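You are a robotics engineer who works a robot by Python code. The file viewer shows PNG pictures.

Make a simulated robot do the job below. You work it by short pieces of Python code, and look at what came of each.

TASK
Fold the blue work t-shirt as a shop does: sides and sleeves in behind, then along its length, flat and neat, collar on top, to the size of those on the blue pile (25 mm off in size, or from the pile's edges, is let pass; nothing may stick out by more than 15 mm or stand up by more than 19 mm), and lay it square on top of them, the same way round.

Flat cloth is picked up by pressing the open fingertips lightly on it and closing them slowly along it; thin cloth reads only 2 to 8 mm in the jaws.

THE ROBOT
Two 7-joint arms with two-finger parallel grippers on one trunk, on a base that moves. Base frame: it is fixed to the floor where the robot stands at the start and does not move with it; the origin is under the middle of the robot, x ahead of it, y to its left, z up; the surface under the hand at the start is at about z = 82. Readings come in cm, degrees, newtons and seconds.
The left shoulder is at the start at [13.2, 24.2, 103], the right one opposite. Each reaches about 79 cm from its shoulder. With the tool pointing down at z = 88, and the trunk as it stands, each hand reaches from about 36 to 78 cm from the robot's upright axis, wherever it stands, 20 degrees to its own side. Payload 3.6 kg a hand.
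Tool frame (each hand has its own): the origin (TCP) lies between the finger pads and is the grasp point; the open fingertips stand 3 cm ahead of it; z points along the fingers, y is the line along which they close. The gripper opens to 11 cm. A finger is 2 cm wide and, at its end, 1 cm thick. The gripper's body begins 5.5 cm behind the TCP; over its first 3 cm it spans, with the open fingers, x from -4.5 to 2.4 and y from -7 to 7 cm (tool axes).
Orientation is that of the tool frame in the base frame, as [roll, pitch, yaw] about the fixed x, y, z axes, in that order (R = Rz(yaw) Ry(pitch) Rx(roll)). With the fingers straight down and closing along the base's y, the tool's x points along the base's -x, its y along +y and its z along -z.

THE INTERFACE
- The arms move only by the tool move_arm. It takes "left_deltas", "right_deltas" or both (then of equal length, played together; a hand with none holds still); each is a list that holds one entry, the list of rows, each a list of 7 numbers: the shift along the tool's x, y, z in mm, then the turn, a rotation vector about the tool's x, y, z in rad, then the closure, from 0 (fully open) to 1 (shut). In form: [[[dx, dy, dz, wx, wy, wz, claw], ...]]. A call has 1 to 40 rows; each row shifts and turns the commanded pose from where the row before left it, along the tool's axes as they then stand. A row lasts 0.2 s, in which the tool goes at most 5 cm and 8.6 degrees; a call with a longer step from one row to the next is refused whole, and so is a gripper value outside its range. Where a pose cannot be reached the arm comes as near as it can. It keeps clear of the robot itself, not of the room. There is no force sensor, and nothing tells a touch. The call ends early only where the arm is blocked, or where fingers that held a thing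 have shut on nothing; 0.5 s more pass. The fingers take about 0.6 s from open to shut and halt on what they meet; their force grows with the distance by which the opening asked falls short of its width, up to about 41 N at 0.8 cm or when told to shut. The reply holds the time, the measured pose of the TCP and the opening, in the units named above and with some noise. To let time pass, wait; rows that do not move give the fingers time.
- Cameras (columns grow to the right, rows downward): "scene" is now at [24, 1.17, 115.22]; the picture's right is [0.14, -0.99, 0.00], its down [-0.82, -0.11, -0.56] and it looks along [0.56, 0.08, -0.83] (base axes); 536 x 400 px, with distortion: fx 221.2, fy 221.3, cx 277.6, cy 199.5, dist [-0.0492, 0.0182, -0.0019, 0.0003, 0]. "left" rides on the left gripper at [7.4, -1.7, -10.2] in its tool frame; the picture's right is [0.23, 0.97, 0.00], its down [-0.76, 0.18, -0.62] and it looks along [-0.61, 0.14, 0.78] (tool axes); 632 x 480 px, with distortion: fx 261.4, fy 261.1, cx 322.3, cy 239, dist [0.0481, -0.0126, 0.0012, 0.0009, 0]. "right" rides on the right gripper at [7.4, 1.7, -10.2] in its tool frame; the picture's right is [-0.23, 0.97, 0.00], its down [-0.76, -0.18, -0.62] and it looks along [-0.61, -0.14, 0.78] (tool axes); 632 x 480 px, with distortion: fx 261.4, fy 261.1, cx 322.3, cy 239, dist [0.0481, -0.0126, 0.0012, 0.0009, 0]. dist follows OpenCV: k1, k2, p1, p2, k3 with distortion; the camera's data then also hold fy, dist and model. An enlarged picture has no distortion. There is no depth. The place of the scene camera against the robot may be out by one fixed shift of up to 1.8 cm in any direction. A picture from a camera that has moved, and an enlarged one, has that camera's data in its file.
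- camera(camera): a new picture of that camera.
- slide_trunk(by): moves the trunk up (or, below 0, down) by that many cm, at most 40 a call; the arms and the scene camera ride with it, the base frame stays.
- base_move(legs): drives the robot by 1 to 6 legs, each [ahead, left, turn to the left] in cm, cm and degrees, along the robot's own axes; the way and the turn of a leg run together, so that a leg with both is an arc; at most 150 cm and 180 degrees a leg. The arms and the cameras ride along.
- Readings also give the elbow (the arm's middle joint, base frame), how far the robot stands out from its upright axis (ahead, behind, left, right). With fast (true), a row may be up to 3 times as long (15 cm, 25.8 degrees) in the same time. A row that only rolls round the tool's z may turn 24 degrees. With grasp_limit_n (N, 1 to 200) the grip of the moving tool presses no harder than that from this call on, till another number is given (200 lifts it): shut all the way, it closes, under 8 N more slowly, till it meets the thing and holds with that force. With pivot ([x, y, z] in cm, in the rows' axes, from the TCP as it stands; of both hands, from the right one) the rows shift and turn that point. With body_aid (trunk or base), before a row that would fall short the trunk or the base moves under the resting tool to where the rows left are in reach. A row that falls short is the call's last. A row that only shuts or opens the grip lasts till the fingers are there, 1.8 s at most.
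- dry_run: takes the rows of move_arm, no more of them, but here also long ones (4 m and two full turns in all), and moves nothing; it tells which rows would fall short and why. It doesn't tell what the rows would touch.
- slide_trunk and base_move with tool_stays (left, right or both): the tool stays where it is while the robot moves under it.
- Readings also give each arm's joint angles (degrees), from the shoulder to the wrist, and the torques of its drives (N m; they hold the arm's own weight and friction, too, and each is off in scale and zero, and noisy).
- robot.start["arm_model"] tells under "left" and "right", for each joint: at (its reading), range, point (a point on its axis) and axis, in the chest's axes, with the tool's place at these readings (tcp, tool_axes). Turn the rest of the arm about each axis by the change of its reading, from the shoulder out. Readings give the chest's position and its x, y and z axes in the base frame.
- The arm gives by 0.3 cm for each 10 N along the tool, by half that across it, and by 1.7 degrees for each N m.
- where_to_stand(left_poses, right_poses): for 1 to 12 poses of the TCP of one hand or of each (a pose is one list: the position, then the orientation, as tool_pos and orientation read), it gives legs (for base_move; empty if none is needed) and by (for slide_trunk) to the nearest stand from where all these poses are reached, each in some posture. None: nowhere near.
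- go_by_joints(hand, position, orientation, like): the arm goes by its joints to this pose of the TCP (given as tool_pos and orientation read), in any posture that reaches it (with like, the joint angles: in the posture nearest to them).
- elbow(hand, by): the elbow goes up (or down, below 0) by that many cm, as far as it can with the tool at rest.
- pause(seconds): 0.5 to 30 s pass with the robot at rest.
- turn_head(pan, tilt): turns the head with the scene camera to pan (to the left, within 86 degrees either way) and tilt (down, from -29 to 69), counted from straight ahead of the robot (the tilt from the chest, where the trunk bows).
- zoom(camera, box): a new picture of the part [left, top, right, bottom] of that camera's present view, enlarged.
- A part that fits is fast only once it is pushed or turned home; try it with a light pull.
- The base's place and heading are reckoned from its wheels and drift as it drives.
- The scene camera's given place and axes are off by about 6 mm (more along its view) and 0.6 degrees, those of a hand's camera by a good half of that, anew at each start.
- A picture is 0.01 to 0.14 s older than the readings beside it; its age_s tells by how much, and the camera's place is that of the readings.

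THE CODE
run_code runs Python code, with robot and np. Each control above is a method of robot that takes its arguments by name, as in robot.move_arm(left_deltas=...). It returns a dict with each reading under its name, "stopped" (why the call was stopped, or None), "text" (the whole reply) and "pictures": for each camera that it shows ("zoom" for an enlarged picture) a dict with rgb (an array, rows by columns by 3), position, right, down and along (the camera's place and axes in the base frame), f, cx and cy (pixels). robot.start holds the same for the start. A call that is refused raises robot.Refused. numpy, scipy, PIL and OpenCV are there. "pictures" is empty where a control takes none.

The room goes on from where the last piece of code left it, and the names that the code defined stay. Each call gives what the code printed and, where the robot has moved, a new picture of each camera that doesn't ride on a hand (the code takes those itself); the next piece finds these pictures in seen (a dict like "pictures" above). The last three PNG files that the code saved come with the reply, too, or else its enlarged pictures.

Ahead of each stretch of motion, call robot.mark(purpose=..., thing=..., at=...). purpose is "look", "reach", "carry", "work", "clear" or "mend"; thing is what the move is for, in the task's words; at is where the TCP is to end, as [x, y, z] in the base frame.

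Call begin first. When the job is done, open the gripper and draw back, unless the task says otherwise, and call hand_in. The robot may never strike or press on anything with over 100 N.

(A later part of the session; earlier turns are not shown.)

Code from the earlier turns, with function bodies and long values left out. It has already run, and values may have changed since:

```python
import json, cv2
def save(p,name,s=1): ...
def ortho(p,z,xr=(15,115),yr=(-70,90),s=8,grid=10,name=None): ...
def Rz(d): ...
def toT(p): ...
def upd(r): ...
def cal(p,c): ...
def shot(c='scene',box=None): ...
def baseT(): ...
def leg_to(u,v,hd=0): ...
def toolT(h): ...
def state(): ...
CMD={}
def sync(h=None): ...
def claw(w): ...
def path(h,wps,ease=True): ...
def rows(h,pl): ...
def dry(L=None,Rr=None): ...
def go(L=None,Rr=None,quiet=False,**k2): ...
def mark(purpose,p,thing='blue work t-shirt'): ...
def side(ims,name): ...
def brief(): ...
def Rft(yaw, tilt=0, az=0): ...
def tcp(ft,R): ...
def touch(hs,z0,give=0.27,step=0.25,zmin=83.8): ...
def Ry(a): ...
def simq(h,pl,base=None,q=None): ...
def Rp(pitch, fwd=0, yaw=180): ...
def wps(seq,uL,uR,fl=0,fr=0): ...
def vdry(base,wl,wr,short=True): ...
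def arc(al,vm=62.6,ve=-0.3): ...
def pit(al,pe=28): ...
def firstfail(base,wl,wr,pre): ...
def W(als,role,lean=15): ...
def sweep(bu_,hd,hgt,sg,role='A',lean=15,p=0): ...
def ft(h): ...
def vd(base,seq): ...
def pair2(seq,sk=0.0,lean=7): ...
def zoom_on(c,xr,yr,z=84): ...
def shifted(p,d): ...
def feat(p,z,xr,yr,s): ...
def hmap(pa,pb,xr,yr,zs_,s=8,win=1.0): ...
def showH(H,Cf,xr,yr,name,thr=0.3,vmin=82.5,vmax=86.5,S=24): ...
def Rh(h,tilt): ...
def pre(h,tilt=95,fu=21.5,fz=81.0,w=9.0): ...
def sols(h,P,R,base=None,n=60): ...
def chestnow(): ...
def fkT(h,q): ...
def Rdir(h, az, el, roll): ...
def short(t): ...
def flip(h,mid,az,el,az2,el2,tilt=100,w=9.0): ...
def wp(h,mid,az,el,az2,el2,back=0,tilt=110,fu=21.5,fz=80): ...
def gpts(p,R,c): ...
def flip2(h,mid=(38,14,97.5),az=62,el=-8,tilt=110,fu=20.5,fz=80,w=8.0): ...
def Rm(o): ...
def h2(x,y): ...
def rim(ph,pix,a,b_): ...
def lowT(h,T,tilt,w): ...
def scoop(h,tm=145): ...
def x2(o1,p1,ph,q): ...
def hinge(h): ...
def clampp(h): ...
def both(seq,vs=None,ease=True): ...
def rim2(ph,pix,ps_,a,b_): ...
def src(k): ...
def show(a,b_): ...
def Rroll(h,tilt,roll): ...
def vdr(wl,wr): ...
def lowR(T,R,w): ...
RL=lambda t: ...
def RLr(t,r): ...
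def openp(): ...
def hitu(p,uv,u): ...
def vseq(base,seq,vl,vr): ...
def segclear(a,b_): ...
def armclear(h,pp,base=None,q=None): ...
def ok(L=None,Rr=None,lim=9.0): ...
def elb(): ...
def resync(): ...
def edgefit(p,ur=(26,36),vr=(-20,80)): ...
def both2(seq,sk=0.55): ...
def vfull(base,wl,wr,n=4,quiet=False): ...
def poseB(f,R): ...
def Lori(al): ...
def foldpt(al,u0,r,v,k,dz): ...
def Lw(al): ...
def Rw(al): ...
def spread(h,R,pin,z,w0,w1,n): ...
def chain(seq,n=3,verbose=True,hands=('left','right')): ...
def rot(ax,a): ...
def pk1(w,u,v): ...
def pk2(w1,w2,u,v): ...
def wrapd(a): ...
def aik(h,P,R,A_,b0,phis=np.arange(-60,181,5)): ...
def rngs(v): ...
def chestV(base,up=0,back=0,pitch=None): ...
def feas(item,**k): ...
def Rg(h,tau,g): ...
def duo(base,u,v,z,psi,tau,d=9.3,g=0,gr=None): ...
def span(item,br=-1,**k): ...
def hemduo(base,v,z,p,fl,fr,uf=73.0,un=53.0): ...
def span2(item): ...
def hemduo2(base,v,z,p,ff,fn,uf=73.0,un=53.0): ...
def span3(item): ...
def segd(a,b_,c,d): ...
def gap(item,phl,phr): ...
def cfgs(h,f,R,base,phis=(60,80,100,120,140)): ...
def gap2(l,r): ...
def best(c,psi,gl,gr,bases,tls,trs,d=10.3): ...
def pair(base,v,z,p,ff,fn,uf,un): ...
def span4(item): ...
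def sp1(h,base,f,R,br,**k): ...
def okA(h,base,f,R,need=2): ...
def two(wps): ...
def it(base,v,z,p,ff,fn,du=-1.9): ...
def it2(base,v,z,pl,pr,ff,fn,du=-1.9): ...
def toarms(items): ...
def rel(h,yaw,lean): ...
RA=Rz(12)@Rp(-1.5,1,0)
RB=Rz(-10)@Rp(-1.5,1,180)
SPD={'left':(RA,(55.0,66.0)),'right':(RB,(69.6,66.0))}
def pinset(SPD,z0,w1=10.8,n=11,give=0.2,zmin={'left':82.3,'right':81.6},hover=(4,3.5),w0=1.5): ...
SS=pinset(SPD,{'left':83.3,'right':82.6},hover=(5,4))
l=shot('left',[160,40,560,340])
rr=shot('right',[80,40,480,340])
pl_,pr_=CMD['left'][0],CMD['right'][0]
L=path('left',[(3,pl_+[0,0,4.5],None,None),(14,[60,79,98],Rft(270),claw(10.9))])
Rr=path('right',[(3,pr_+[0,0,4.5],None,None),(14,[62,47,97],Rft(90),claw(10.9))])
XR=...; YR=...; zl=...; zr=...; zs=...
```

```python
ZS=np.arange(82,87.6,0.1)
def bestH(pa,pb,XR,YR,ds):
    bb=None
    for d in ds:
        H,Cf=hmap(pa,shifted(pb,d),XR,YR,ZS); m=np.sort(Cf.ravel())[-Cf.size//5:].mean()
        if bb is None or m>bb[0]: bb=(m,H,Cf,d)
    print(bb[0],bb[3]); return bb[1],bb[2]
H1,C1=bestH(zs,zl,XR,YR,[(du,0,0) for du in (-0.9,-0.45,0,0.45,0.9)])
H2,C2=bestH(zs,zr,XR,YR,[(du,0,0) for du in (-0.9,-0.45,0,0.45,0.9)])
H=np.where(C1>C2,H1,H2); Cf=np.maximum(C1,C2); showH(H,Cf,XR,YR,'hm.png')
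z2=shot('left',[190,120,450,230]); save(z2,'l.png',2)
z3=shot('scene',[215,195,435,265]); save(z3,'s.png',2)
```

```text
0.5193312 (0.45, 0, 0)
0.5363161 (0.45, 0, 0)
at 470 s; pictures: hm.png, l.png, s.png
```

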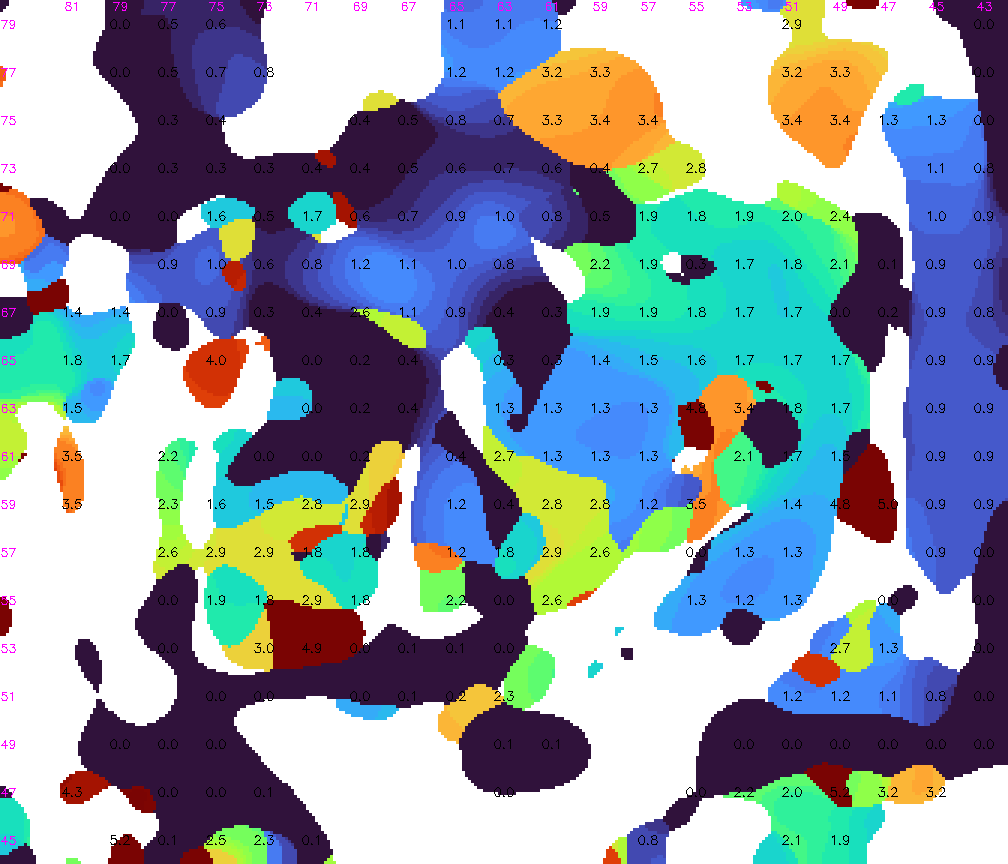

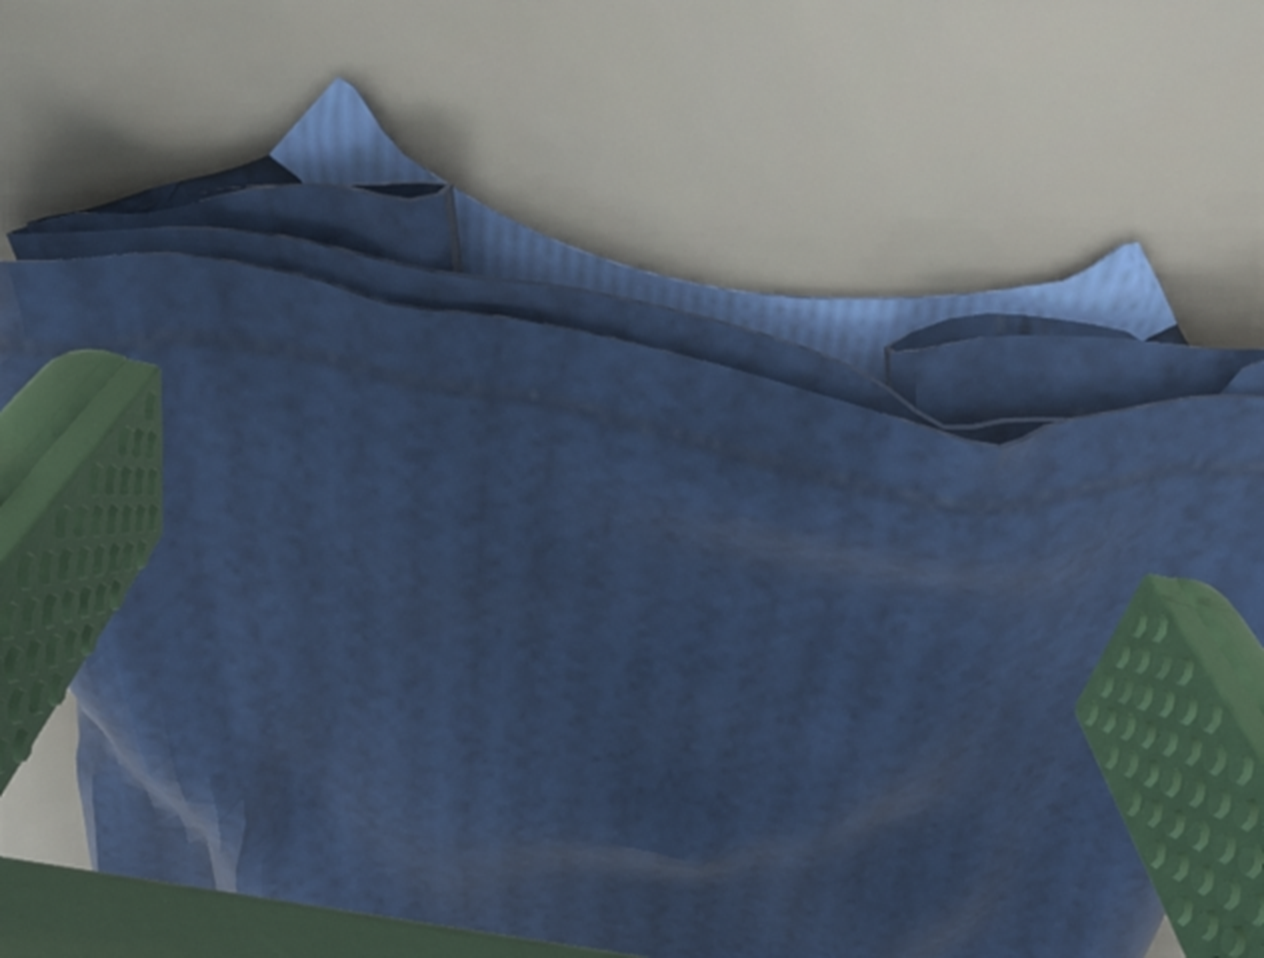

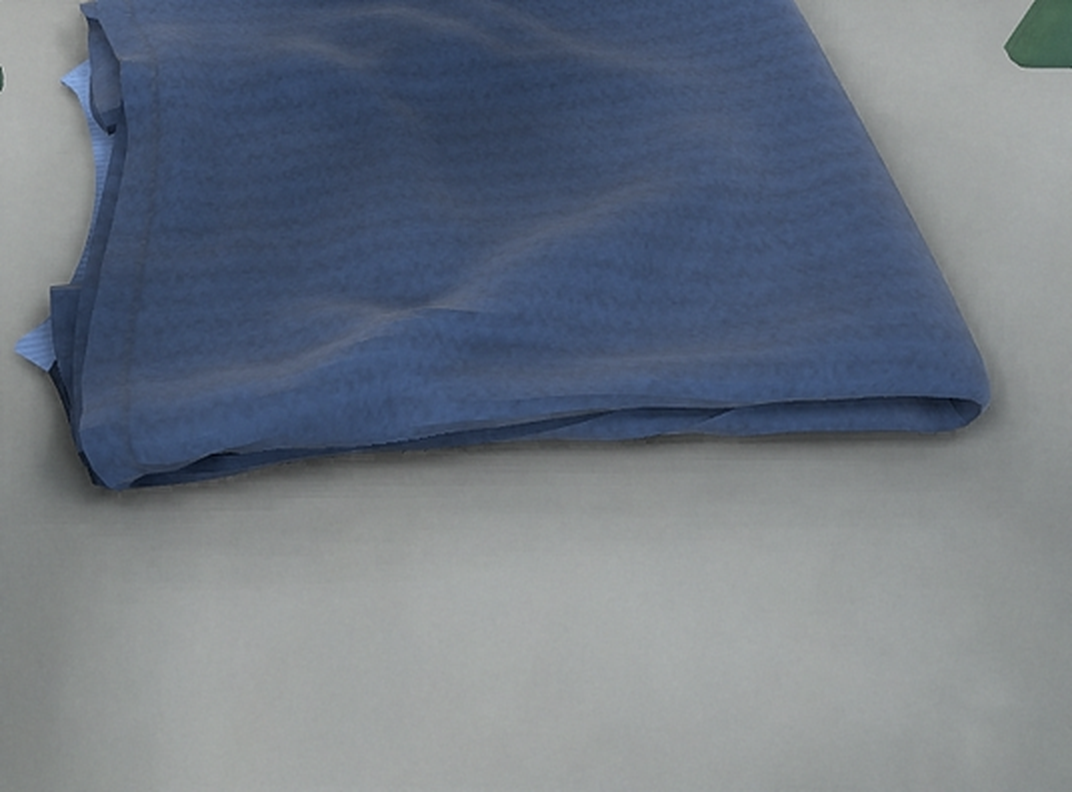

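```python
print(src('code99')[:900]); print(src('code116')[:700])
def slideposes(base,c,ang,zl=83.3,zr=82.5):
    Z=Rz(ang); c=np.array([c[0],c[1],0.])
    return (base,(c+Z@[0,6.5,zl],Z@Rft(270)),(c+Z@[0,-11.5,zr],Z@Rft(90)))
S1=(-6,60,0)
seq=[slideposes(S1,(62,63),4,90,90),slideposes(S1,(62,63),4),slideposes(S1,(56,60),34),slideposes(S1,(49,57),64),slideposes(S1,(40.5,55),89)]
print('slide',chain(seq)); print([span4(k) for k in seq])
G=15; D=8.7; vc=55
S2=(-24,vc-14,15)
head=[duo(S2,38,vc,97,0,30,D+4,G),duo(S2,24,vc,86,0,90,D+1,G),duo(S2,28,vc,78,0,135,D,G),duo(S2,29.8,vc,82.5,0,90,D,G),duo(S2,34,vc,96,0,60,D,G),duo(S2,38,vc+4,111,0,35,D,G)]
print('scoop',chain(head)); print([span3(k) for k in head])
for S3 in ((8,-18,-20),(8,-24,-20),(8,-30,-20),(8,-20,-28),(8,-26,-10)):
    tail=[duo(S3,64,-12,114,-90,0,D,20),duo(S3,64,-12,114,-90,10,D,20),duo(S3,64,-19,107.5,-90,-8,D,18),duo(S3,64,-27,99,-90,-20,D,15),duo(S3,64,-39,87.5,-90,-40,D,15),duo(S3,64,-47,88.5,-90,-35,D,12)]
    print(S3,[span3(k) for k in tail])
```

```text
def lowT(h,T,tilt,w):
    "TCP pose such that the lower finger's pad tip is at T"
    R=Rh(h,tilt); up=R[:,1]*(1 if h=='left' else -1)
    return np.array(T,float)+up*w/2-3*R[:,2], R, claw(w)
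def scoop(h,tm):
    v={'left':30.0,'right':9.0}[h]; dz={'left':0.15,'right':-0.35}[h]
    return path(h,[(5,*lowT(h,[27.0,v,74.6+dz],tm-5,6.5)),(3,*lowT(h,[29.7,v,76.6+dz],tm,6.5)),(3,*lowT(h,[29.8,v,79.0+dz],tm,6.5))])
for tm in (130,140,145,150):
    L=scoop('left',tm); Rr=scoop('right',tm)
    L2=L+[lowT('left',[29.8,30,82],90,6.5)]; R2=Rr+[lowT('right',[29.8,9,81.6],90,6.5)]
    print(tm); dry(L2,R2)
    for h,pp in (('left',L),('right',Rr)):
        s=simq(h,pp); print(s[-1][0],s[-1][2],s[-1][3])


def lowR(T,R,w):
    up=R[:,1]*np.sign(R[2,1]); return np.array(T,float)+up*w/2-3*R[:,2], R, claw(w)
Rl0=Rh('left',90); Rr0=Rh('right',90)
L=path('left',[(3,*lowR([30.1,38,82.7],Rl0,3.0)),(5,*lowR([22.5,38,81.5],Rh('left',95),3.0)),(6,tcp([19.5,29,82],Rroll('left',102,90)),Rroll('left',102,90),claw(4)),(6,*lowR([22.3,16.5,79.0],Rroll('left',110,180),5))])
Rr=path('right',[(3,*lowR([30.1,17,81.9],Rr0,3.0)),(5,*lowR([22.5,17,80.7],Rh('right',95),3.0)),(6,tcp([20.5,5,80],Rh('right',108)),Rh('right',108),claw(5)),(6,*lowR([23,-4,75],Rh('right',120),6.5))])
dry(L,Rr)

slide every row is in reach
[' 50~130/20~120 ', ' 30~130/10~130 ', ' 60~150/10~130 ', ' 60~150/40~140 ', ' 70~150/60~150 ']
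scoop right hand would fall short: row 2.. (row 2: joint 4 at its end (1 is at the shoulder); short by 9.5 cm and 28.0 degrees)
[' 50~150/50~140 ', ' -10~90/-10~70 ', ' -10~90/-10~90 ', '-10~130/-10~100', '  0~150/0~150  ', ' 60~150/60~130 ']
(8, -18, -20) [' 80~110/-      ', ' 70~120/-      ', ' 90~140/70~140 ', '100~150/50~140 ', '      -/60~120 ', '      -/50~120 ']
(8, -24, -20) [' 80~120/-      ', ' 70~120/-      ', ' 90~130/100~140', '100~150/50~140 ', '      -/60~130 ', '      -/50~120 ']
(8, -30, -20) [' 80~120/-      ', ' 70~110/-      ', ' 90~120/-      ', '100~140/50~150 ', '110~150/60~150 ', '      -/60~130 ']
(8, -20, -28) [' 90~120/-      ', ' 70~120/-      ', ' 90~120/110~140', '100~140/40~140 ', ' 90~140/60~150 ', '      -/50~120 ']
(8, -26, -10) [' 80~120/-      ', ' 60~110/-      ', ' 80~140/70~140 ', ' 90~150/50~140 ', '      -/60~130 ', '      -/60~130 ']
at 470 s; pictures: scene
```

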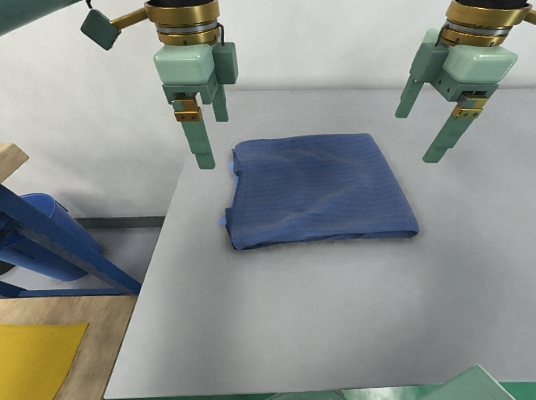

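```python
D=8.8
def okB(h,item):
    base,a,b_=item; f,R=(a if h=='left' else b_); return okA(h,base,f,R)
lay=[(-12,114,5,25,25),(-12,114,-5,25,25),(-16,110.5,-5,22,22),(-21,105.5,-10,20,20),(-27,99,-20,18,18),(-33,93,-30,15,15),(-39,87.5,-38,15,15),(-43,88,-35,15,15),(-47,88.5,-25,12,12)]
for hd in (0,-10,-20,-30):
    for vb in (0,-6,-12,-18,-24,-30,-36,-42):
        print('%4d %4d'%(hd,vb),' '.join(('L' if okB('left',duo((8,vb,hd),64,v,z,-90,ta,D,gl,gr)) else '.')+('R' if okB('right',duo((8,vb,hd),64,v,z,-90,ta,D,gl,gr)) else '.') for v,z,ta,gl,gr in lay))
    print()
```

```text
0    0 .R .R .R .R .R .R .R .R .R
   0   -6 L. .R .R .R .R .R .R .R .R
   0  -12 LR LR LR .R .R .R .R .R .R
   0  -18 LR LR LR LR .R .R .R .R .R
   0  -24 LR LR LR LR LR .R .R .R .R
   0  -30 L. L. LR LR LR .R .R .R .R
   0  -36 L. L. L. LR LR LR .R .R .R
   0  -42 L. L. L. LR LR LR LR .R .R

 -10    0 LR .R .R .R .R .R .R .R .R
 -10   -6 LR LR LR .R .R .R .R .R .R
 -10  -12 LR LR LR LR .R .R .R .R .R
 -10  -18 LR LR LR LR LR .R .R .R .R
 -10  -24 L. L. LR LR LR LR .R .R .R
 -10  -30 L. L. L. LR LR LR .R .R .R
 -10  -36 L. L. L. L. LR LR LR LR .R
 -10  -42 L. L. L. L. LR LR LR LR LR

 -20    0 LR LR LR .R .R .R .R .R .R
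 -20   -6 LR LR LR LR .R .R .R .R .R
 -20  -12 LR LR LR LR LR .R .R .R .R
 -20  -18 L. L. LR LR LR LR .R .R .R
 -20  -24 L. L. L. LR LR LR .R .R .R
 -20  -30 L. L. L. L. LR LR LR LR LR
 -20  -36 L. L. L. L. LR LR LR LR LR
 -20  -42 L. L. L. L. L. LR LR LR LR

 -30    0 LR LR LR LR .R .R .R .R .R
 -30   -6 LR LR LR LR LR .R .R .R .R
 -30  -12 L. L. LR LR LR LR .R .R .R
 -30  -18 L. L. L. LR LR LR LR .R .R
 -30  -24 L. L. L. L. LR LR LR LR LR
 -30  -30 L. L. L. L. LR LR LR LR LR
 -30  -36 L. L. L. L. L. LR LR LR LR
 -30  -42 L. L. L. L. L. L. LR LR LR
at 470 s; pictures: none, as the robot has not moved
```

```python
vc=55; G=15
S2=(-31,vc-20,15); O=(0,0,0)
SA=(8,-12,-20); SB=(8,-32,-20)
pre=[slideposes(S1,(40.5,55),89,88,88)]
head=[duo(S2,36,vc,97,0,20,D+3,G),duo(S2,21,vc,86,0,80,D+1,G),duo(S2,28,vc,77,0,138,D,G),duo(S2,29.8,vc,82.5,0,90,D,G),duo(S2,33,vc,96,0,60,D,G),duo(S2,36,vc,110,0,35,D,G)]
print('scoop',chain(pre+head))
def rel2(x,y,z,psi,tau,g): return duo(O,x,y,z,psi,tau,D,g)
def inbase(base,u,v): return Rz(-base[2])[:2,:2]@np.array([u-base[0],v-base[1]])
print(inbase(S2,36,vc),inbase(SA,64,-12),inbase(SA,64,-7))
turn=[rel2(64,7,113,-30,28,18),rel2(58,14,115,-50,18,22),rel2(53,20,115.5,-70,5,25)]
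tail=[duo(SA,64,v,z,-90,ta,D,gl,gr) for v,z,ta,gl,gr in lay[0:5:2]]+[duo(SB,64,v,z,-90,ta,D,gl,gr) for v,z,ta,gl,gr in lay[4::2]]
print('turn+lay',chain(pre+head[:1]+head[-1:]+turn+tail))
for k in head[-2:]+turn+tail:
    l_=cfgs('left',*k[1],k[0]); r_=cfgs('right',*k[2],k[0])
    print(span3(k),[round(max(gap2(a,b_) for b_ in r_),1) for a in l_] if r_ else None,[a[0] for a in l_],[a[0] for a in r_])
```

```text
scoop every row is in reach
[69.89  1.98] [52.62 19.15] [50.91 23.85]
turn+lay every row is in reach
  0~150/0~150   [np.float64(7.5), np.float64(7.5), np.float64(7.5), np.float64(7.5), np.float64(7.5)] [60, 80, 100, 120, 140] [60, 80, 100, 120, 140]
  0~150/40~150  [np.float64(7.5), np.float64(7.5), np.float64(7.5), np.float64(7.5), np.float64(7.5)] [60, 80, 100, 120, 140] [60, 80, 100, 120, 140]
 50~150/70~140  [np.float64(7.2), np.float64(7.2), np.float64(7.2), np.float64(7.2), np.float64(7.2)] [60, 80, 100, 120, 140] [80, 100, 120, 140]
 70~130/90~140  [np.float64(5.9), np.float64(5.7), np.float64(5.3)] [80, 100, 120] [100, 120, 140]
 80~120/110~140 [np.float64(1.4), np.float64(1.7), np.float64(0.4)] [80, 100, 120] [120, 140]
 80~120/100~140 [np.float64(2.1), np.float64(2.2), np.float64(1.1)] [80, 100, 120] [100, 120, 140]
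 90~140/80~140  [np.float64(2.7), np.float64(1.7), np.float64(0.6)] [100, 120, 140] [80, 100, 120, 140]
 90~140/50~140  [np.float64(2.2), np.float64(1.7), np.float64(1.1)] [100, 120, 140] [60, 80, 100, 120, 140]
 90~140/60~150  [np.float64(3.3), np.float64(3.3), np.float64(2.7), np.float64(2.6)] [100, 100, 120, 140] [60, 80, 100, 120, 140]
100~150/60~150  [np.float64(3.1), np.float64(3.1), np.float64(2.8)] [100, 120, 140] [60, 80, 100, 120, 140]
 80~140/50~140  [np.float64(1.6), np.float64(1.8), np.float64(1.9), np.float64(1.7)] [80, 100, 120, 140] [60, 80, 100, 120, 140]
at 470 s; pictures: scene
```

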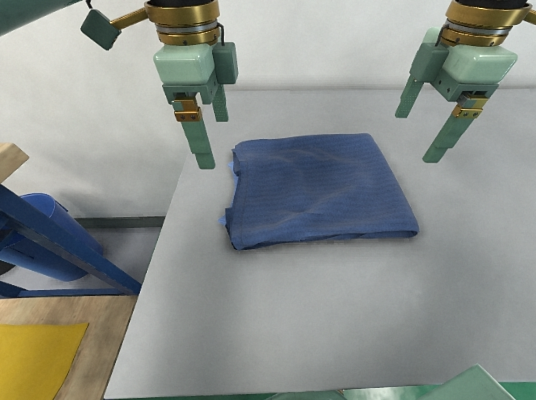

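```python
def gaps(k):
    l_=cfgs('left',*k[1],k[0]); r_=cfgs('right',*k[2],k[0])
    if not l_ or not r_: return None
    g=[gap2(a,b_) for a in l_ for b_ in r_]; return '%.1f..%.1f'%(min(g),max(g))
print('hem fold',[gaps(k) for k in (it2((8,64,20),57.5,102.5,10,-6,25,20,-0.9),it2((8,64,20),64,102,12,8,23,18,-1.5),it2((8,64,20),73.7,84.3,36,36,8,4,-2.1),it2((8.2,21.6,0),31.5,104.5,-4,-4,26,22))])
D=9.7
lay=[(-12,114.5,5,23,29),(-16,110.5,-5,20,27),(-21,105.5,-10,18,25),(-27,99,-20,15,23),(-33,93,-30,13,21),(-39,87.5,-38,12,20),(-47,88.5,-25,10,18)]
for v,z,ta,gl,gr in lay:
    for S in (SA,SB): print((v,z,ta,gl,gr),S,span3(duo(S,64,v,z,-90,ta,D,gl,gr)),gaps(duo(S,64,v,z,-90,ta,D,gl,gr)))
```

```text
hem fold ['4.5..5.4', '3.7..5.3', '3.9..4.2', '2.0..3.1']
(-12, 114.5, 5, 23, 29) (8, -12, -20)  80~120/90~140  3.1..4.0
(-12, 114.5, 5, 23, 29) (8, -32, -20)  70~120/-       None
(-16, 110.5, -5, 20, 27) (8, -12, -20)  90~140/80~140  2.6..4.2
(-16, 110.5, -5, 20, 27) (8, -32, -20)  80~130/-       None
(-21, 105.5, -10, 18, 25) (8, -12, -20)  90~140/70~140  3.7..4.9
(-21, 105.5, -10, 18, 25) (8, -32, -20)  90~120/-       None
(-27, 99, -20, 15, 23) (8, -12, -20)  90~140/50~140  2.7..3.2
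(-27, 99, -20, 15, 23) (8, -32, -20)  90~140/60~150  4.7..5.5
(-33, 93, -30, 13, 21) (8, -12, -20)       -/50~140  None
(-33, 93, -30, 13, 21) (8, -32, -20) 100~150/50~150  5.7..6.5
(-39, 87.5, -38, 12, 20) (8, -12, -20)       -/50~120  None
(-39, 87.5, -38, 12, 20) (8, -32, -20) 100~150/60~150  4.5..5.5
(-47, 88.5, -25, 10, 18) (8, -12, -20)       -/50~130  None
(-47, 88.5, -25, 10, 18) (8, -32, -20)  60~140/50~150  2.1..3.6
at 470 s; pictures: none, as the robot has not moved
```

```python
mark('reach',[62,69.5,86],'folded blue work t-shirt')
r=upd(robot.base_move(legs=[leg_to(*S1)],tool_stays='both')); resync(); print(r['stopped'],baseT(),ft('left'),ft('right')); elb()
upd(robot.turn_head(pan=0,tilt=50))
s=shot(); l=shot('left'); rr=shot('right'); save(s,'s.png',2)
side([ortho(s,82,xr=(24,82),yr=(30,92),s=9,grid=2)]+[ortho(p,83.2,xr=(24,82),yr=(42,84),s=9,grid=2) for p in (l,rr)],'o0.png')
```

```text
None (np.float64(-6.23068478947148), np.float64(59.42195778543693), np.float64(0.3000000000000025)) [59.81 79.1  94.98] [61.95 47.14 93.94]
elbows [ 36.28  93.68 108.19] [ 37.05  32.84 112.1 ] [116.8, 22.8, -77.0, 60.3, 141.5, -138.2, 1.1] [126.2, 10.8, -102.1, 46.9, 148.6, -118.3, -14.6]
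at 475 s; pictures: scene, s.png, o0.png
```

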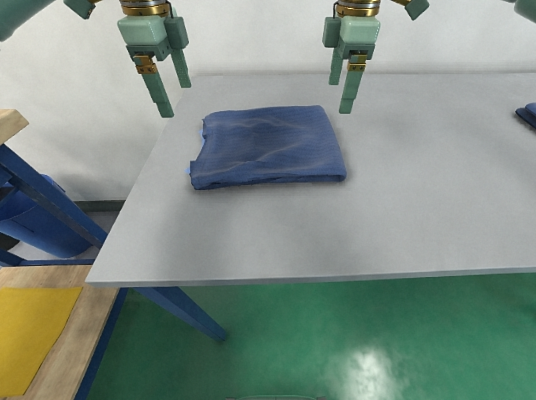

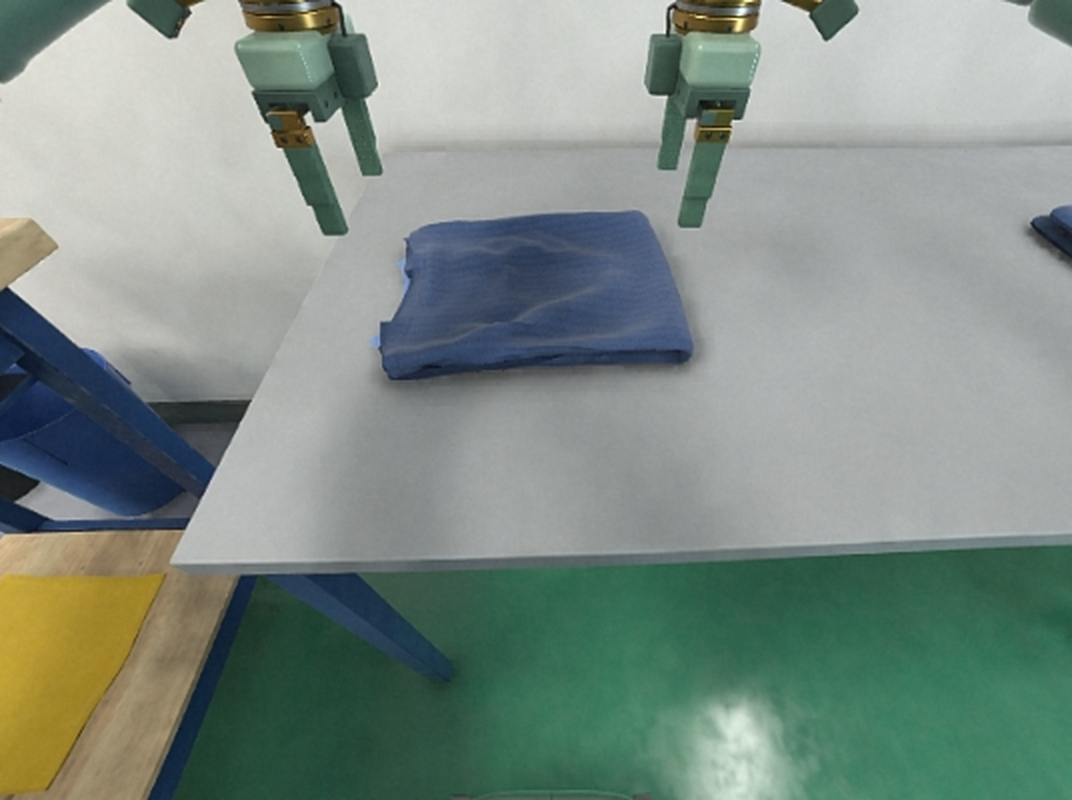

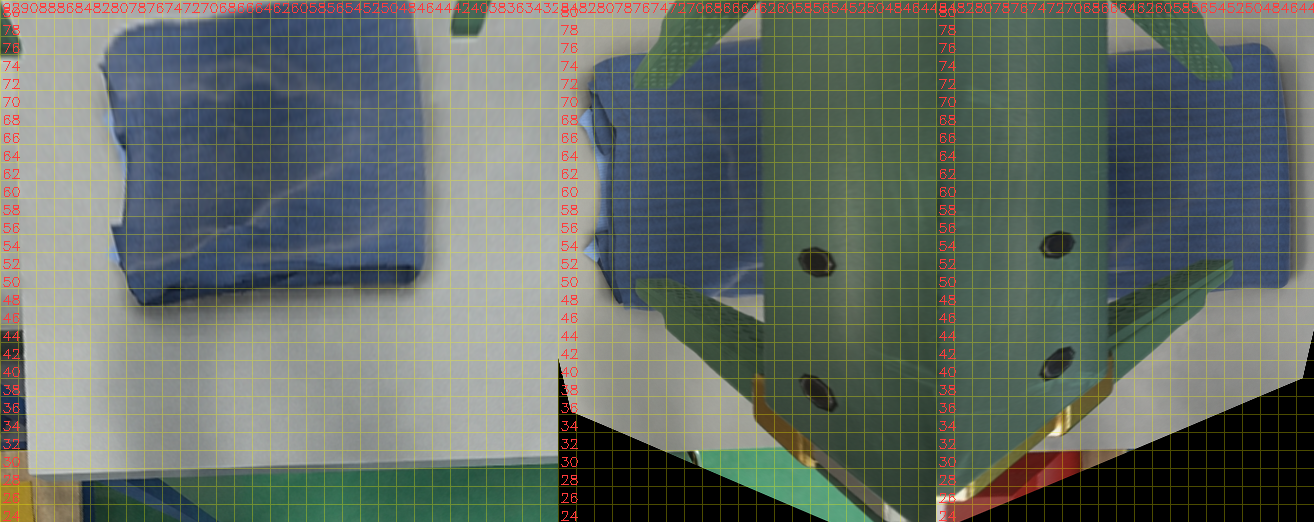

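```python
C0=(62.1,63.1); A0=3.5
k=slideposes(S1,C0,A0,84.6,83.9)
L,Rr=toarms([(8,k)])
assert ok(L,Rr); go(L,Rr,quiet=True)
touch({'left':tuple(CMD['left'][0][:2]),'right':tuple(CMD['right'][0][:2])},{'left':86.2,'right':85.3},give=0.27,step=0.2,zmin=84.6)
elb(); zl0,zr0=ft('left')[2],ft('right')[2]
s=shot('scene',[150,60,400,250]); save(s,'s.png',2)
```

```text
left arm axis clearance 20.4 end elbow [ 38.23  86.03 102.42]
right arm axis clearance 23.6 end elbow [ 38.39  36.06 106.53]
l z=86.30 cmd=86.20 w=10.77 tq=[24.84, 0.78, 4.57, 1.37, 0.08, 0.12] | r z=85.46 cmd=85.30 w=10.86 tq=[17.25, 0.27, 3.63, -0.51, 0.07, 0.05]
l z=86.14 cmd=86.00 w=10.77 tq=[23.95, 0.58, 4.25, 1.26, 0.05, 0.15] | r z=85.37 cmd=85.10 w=10.86 tq=[15.71, -0.15, 3.6, -0.99, 0.11, 0.18]
l z=86.06 cmd=85.80 w=10.77 tq=[22.73, -0.12, 4.1, 0.98, 0.05, 0.2] | r z=85.38 cmd=85.10 w=10.86 tq=[15.29, 0.17, 3.21, -0.17, 0.04, 0.22]
l z=86.00 cmd=85.60 w=10.77 tq=[20.41, -0.14, 3.44, 0.81, 0.17, 0.18] | r z=85.39 cmd=85.10 w=10.86 tq=[15.63, 0.29, 3.1, -0.73, 0.08, 0.14]
elbows [ 38.14  86.11 101.49] [ 38.43  36.12 105.41] [104.0, 8.6, -75.6, 51.4, 119.3, -121.2, -4.0] [113.4, 4.8, -100.6, 43.5, 134.1, -105.4, -21.8]
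at 479 s; pictures: scene, s.png
```

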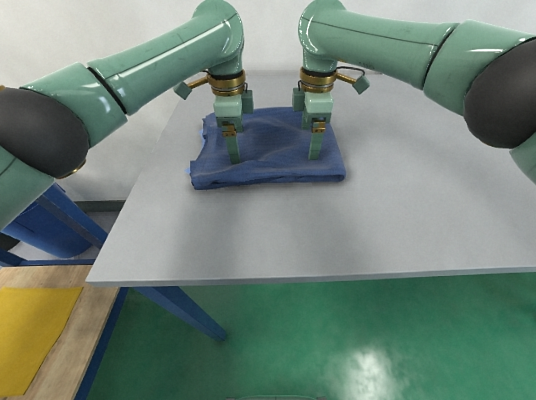

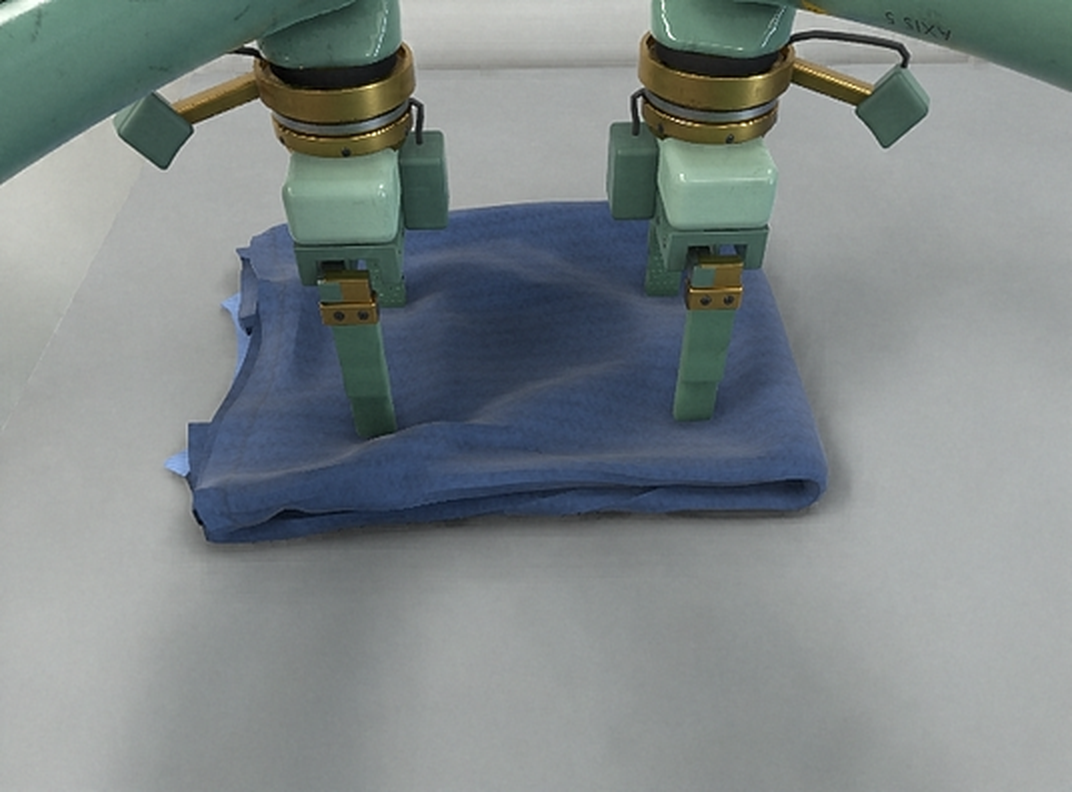

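```python
def slide_to(c0,a0,c1,a1,n,zl,zr):
    L=[];Rr=[]
    for t in np.arange(1,n+1)/n:
        k=slideposes(S1,np.array(c0)*(1-t)+np.array(c1)*t,a0*(1-t)+a1*t,zl,zr)
        L.append((tcp(*k[1]),k[1][1],CMD['left'][2])); Rr.append((tcp(*k[2]),k[2][1],CMD['right'][2]))
    return L,Rr
zl0=82.68; zr0=82.08
L,Rr=slide_to(C0,A0,(57,60.5),40,8,zl0,zr0)
mark('carry',[41,55,86],'folded blue work t-shirt')
assert ok(L,Rr); go(L,Rr,quiet=True); brief(); elb()
s=shot('scene',[130,60,410,270]); save(s,'s.png',2)
```

```text
left arm axis clearance 19.4 end elbow [ 37.58  90.03 103.07]
right arm axis clearance 21.8 end elbow [ 38.23  39.3  104.02]
l z=86.00 cmd=85.68 w=10.77 tq=[18.16, -0.97, 4.56, 0.77, 0.59, 0.31] | r z=85.39 cmd=85.08 w=10.86 tq=[16.08, 1.06, 2.3, -0.48, -0.3, 0.2]
elbows [ 37.62  90.21 103.41] [ 38.33  39.1  104.2 ] [108.4, 16.3, -86.7, 81.1, 126.7, -114.1, 51.8] [110.5, -0.6, -93.8, 30.7, 130.1, -109.8, -62.9]
at 482 s; pictures: scene, s.png
```

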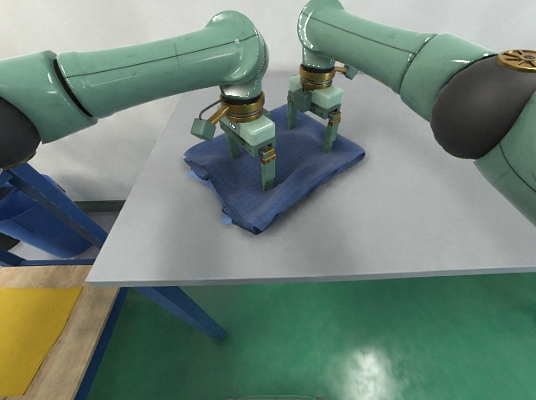

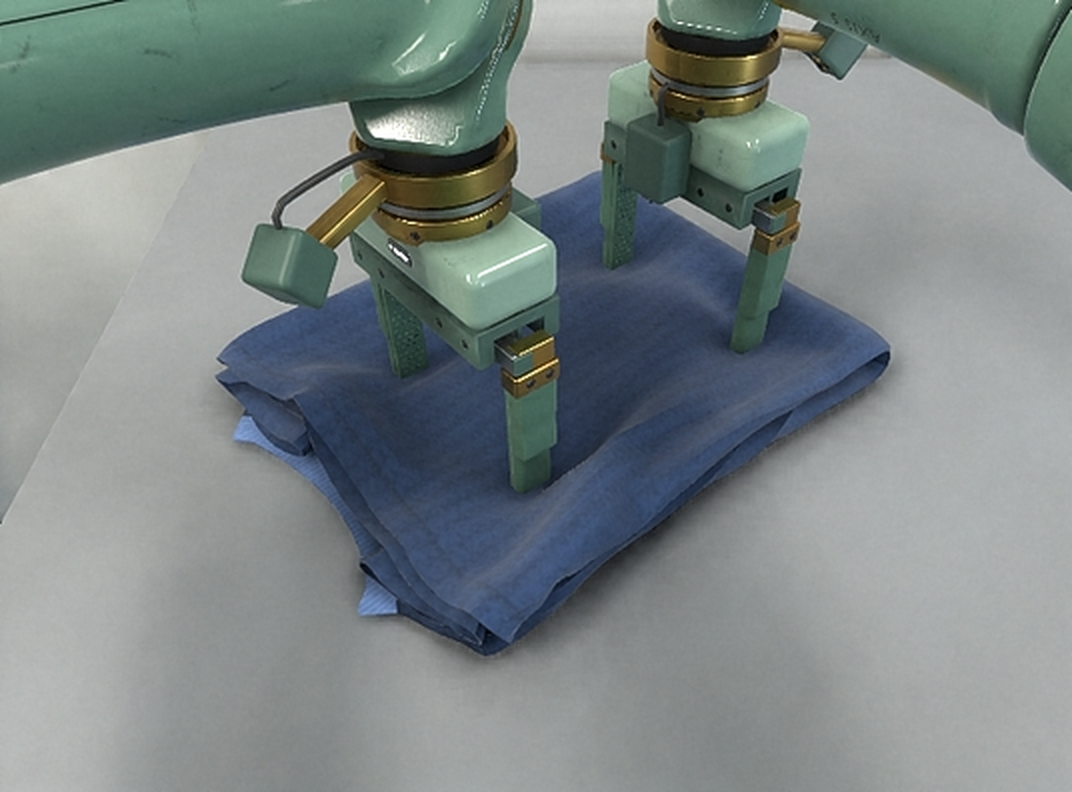

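```python
L,Rr=slide_to((57,60.5),40,(49,56),91.3,11,zl0,zr0)
assert ok(L,Rr); go(L,Rr,quiet=True); brief(); elb()
s=shot(); l=shot('left'); save(s,'s.png',2); save(l,'l.png',1)
side([ortho(s,82.3,xr=(24,72),yr=(36,76),s=13,grid=2),ortho(l,82.3,xr=(24,72),yr=(36,76),s=13,grid=2)],'o0.png')
```

```text
left arm axis clearance 21.6 end elbow [ 37.74  84.16 108.39]
right arm axis clearance 21.4 end elbow [ 38.42  37.53 103.54]
l z=86.02 cmd=85.68 w=10.77 tq=[15.39, -1.22, 5.07, 0.85, 0.87, 0.98] | r z=85.37 cmd=85.08 w=10.86 tq=[15.71, 0.32, 4.1, -0.3, -0.08, 0.4]
elbows [ 37.7   84.23 109.  ] [ 38.44  37.57 103.79] [119.8, 5.3, -99.5, 93.7, 130.1, -97.2, 117.0] [109.4, 2.2, -89.8, 48.0, 126.9, -111.4, -98.7]
at 485 s; pictures: scene, s.png, l.png, o0.png
```

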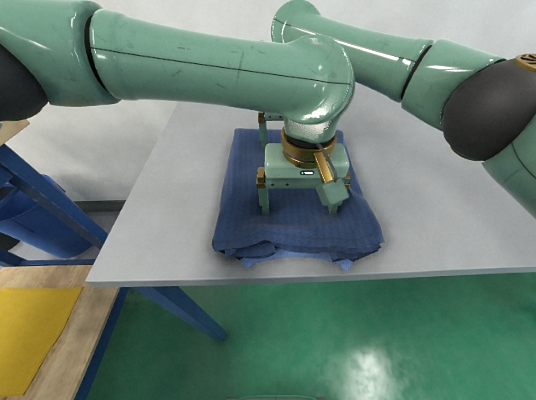

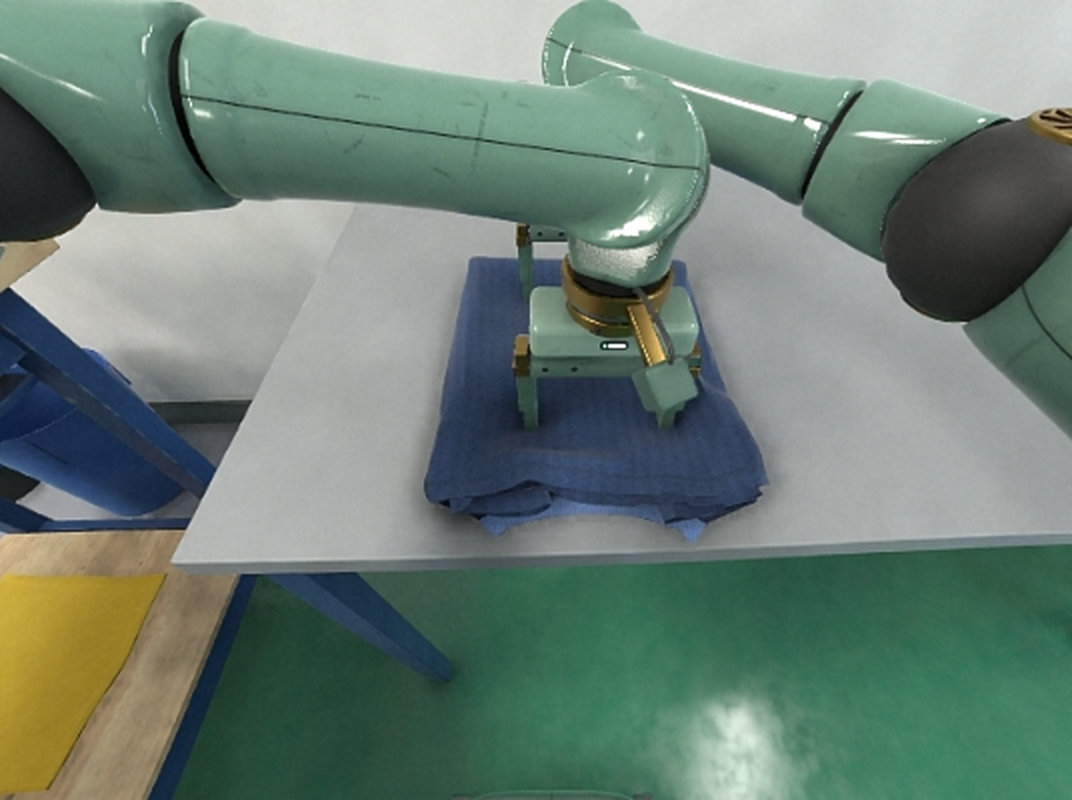

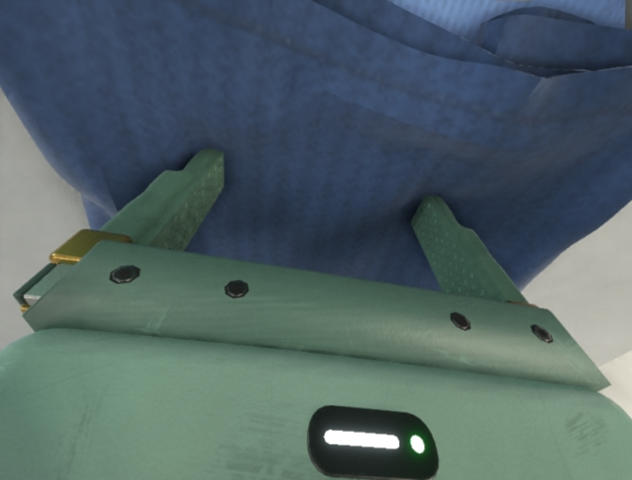

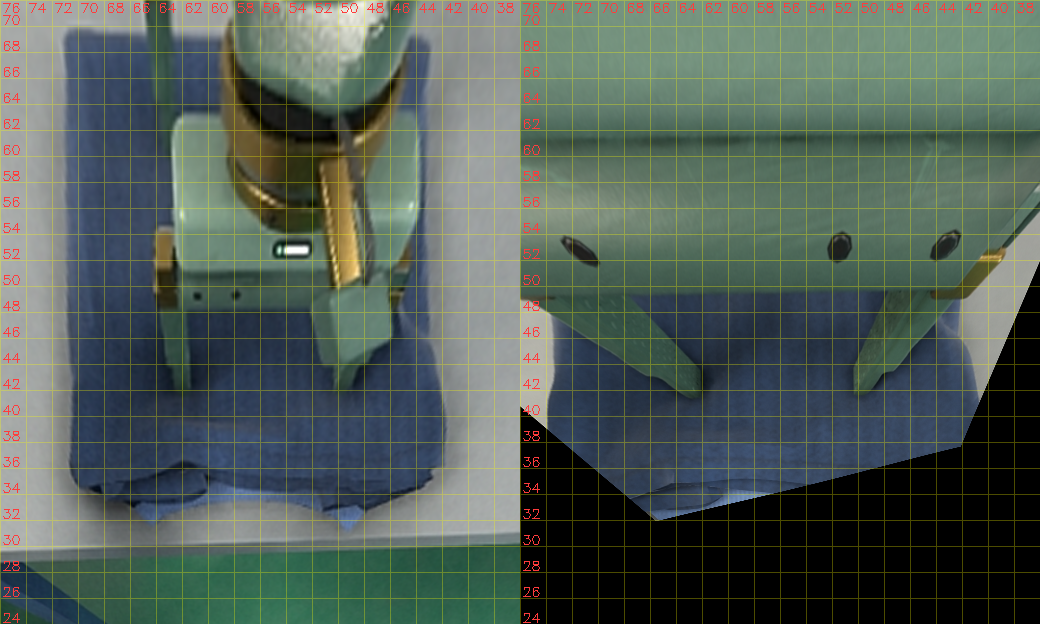

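```python
L,Rr=slide_to((49,56),91.3,(41.4,55.8),91.3,6,zl0,zr0)
assert ok(L,Rr); go(L,Rr,quiet=True); brief(); elb()
s=shot(); l=shot('left'); zs=shot('scene',[180,190,420,330]); save(zs,'s.png',2); save(l,'l.png',1)
ortho(s,82,xr=(18,66),yr=(36,78),s=16,grid=2,name='o0.png')
```

```text
left arm axis clearance 22.7 end elbow [ 37.29  83.91 110.45]
right arm axis clearance 21.6 end elbow [ 38.08  31.19 104.57]
l z=86.04 cmd=85.68 w=10.77 tq=[13.3, -0.55, 4.45, 0.58, 0.88, 0.76] | r z=85.40 cmd=85.08 w=10.86 tq=[14.29, 0.88, 4.93, -0.78, -0.08, -0.06]
elbows [ 37.42  84.14 110.5 ] [ 38.22  31.19 105.21] [122.9, 5.1, -99.2, 108.9, 128.7, -93.3, 130.1] [112.7, 14.0, -93.9, 79.3, 128.7, -106.8, -81.8]
at 487 s; pictures: scene, s.png, l.png, o0.png
```

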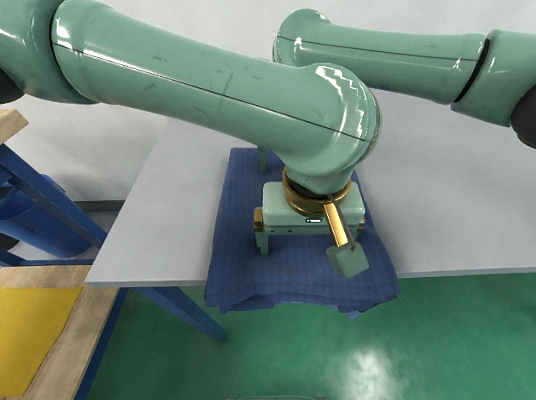

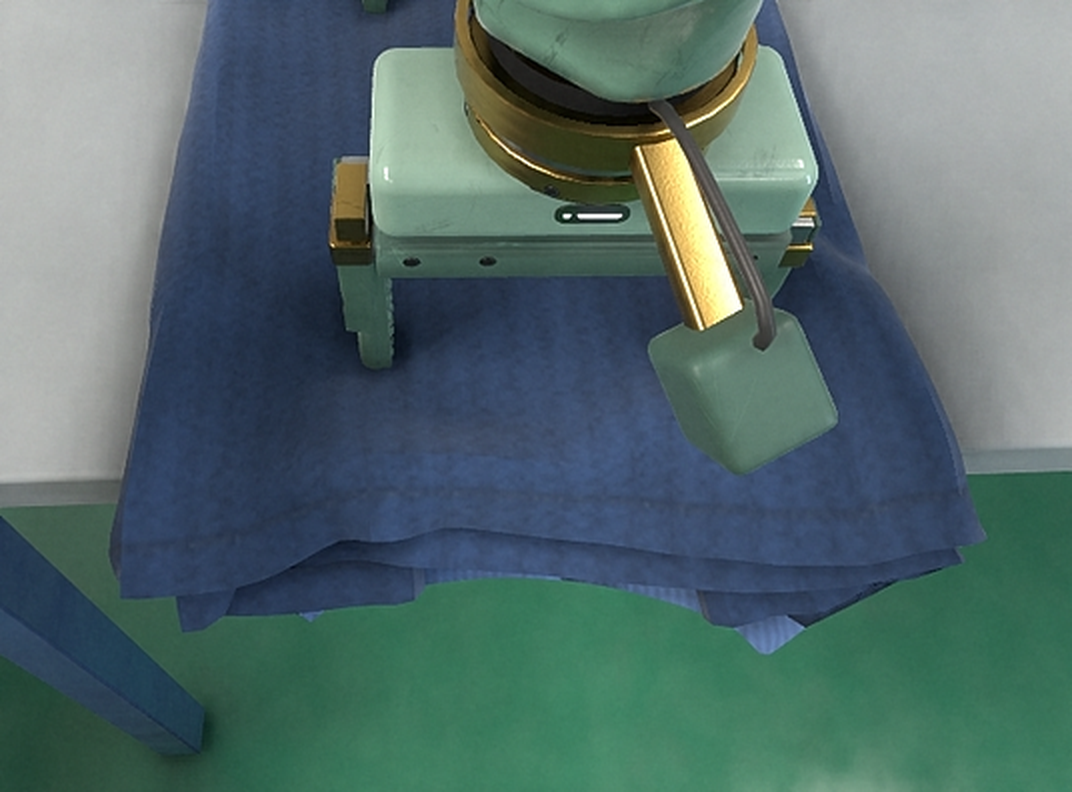

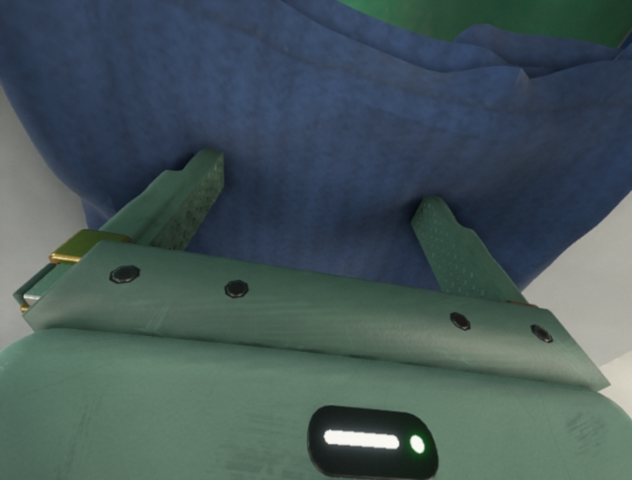

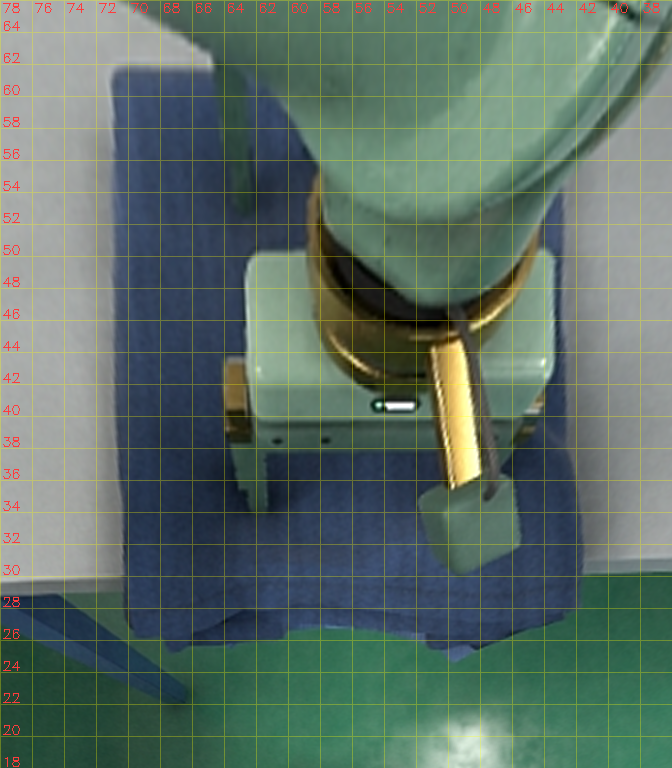

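```python
vc=56.7; S2=(-31,vc-20,15)
L=path('left',[(4,CMD['left'][0]+[0,0,7.5],None,claw(9))]); Rr=path('right',[(4,CMD['right'][0]+[0,0,8],None,claw(9))])
mark('reach',[27,vc,82],'collar end of the folded blue work t-shirt')
assert ok(L,Rr); go(L,Rr,quiet=True)
r=upd(robot.base_move(legs=[leg_to(*S2)])); resync(); print(r['stopped'],baseT(),ft('left'),ft('right')); elb()
s=shot(); save(s,'s.png',2)
ortho(s,82,xr=(18,66),yr=(26,92),s=14,grid=2,name='o0.png')
```

```text
left arm axis clearance 24.2 end elbow [ 35.87  84.44 115.04]
right arm axis clearance 23.1 end elbow [ 37.53  31.63 109.84]
None (np.float64(-30.747785476723333), np.float64(36.79043609795081), np.float64(15.000000000000002)) [ 9.94 43.38 90.07] [27.21 48.34 90.04]
elbows [  3.47  71.46 115.29] [ 18.57  20.75 109.69] [131.9, 5.7, -94.9, 106.2, 141.8, -97.8, 128.5] [121.1, 13.3, -92.2, 76.8, 139.7, -114.5, -79.3]
at 491 s; pictures: scene, s.png, o0.png
```

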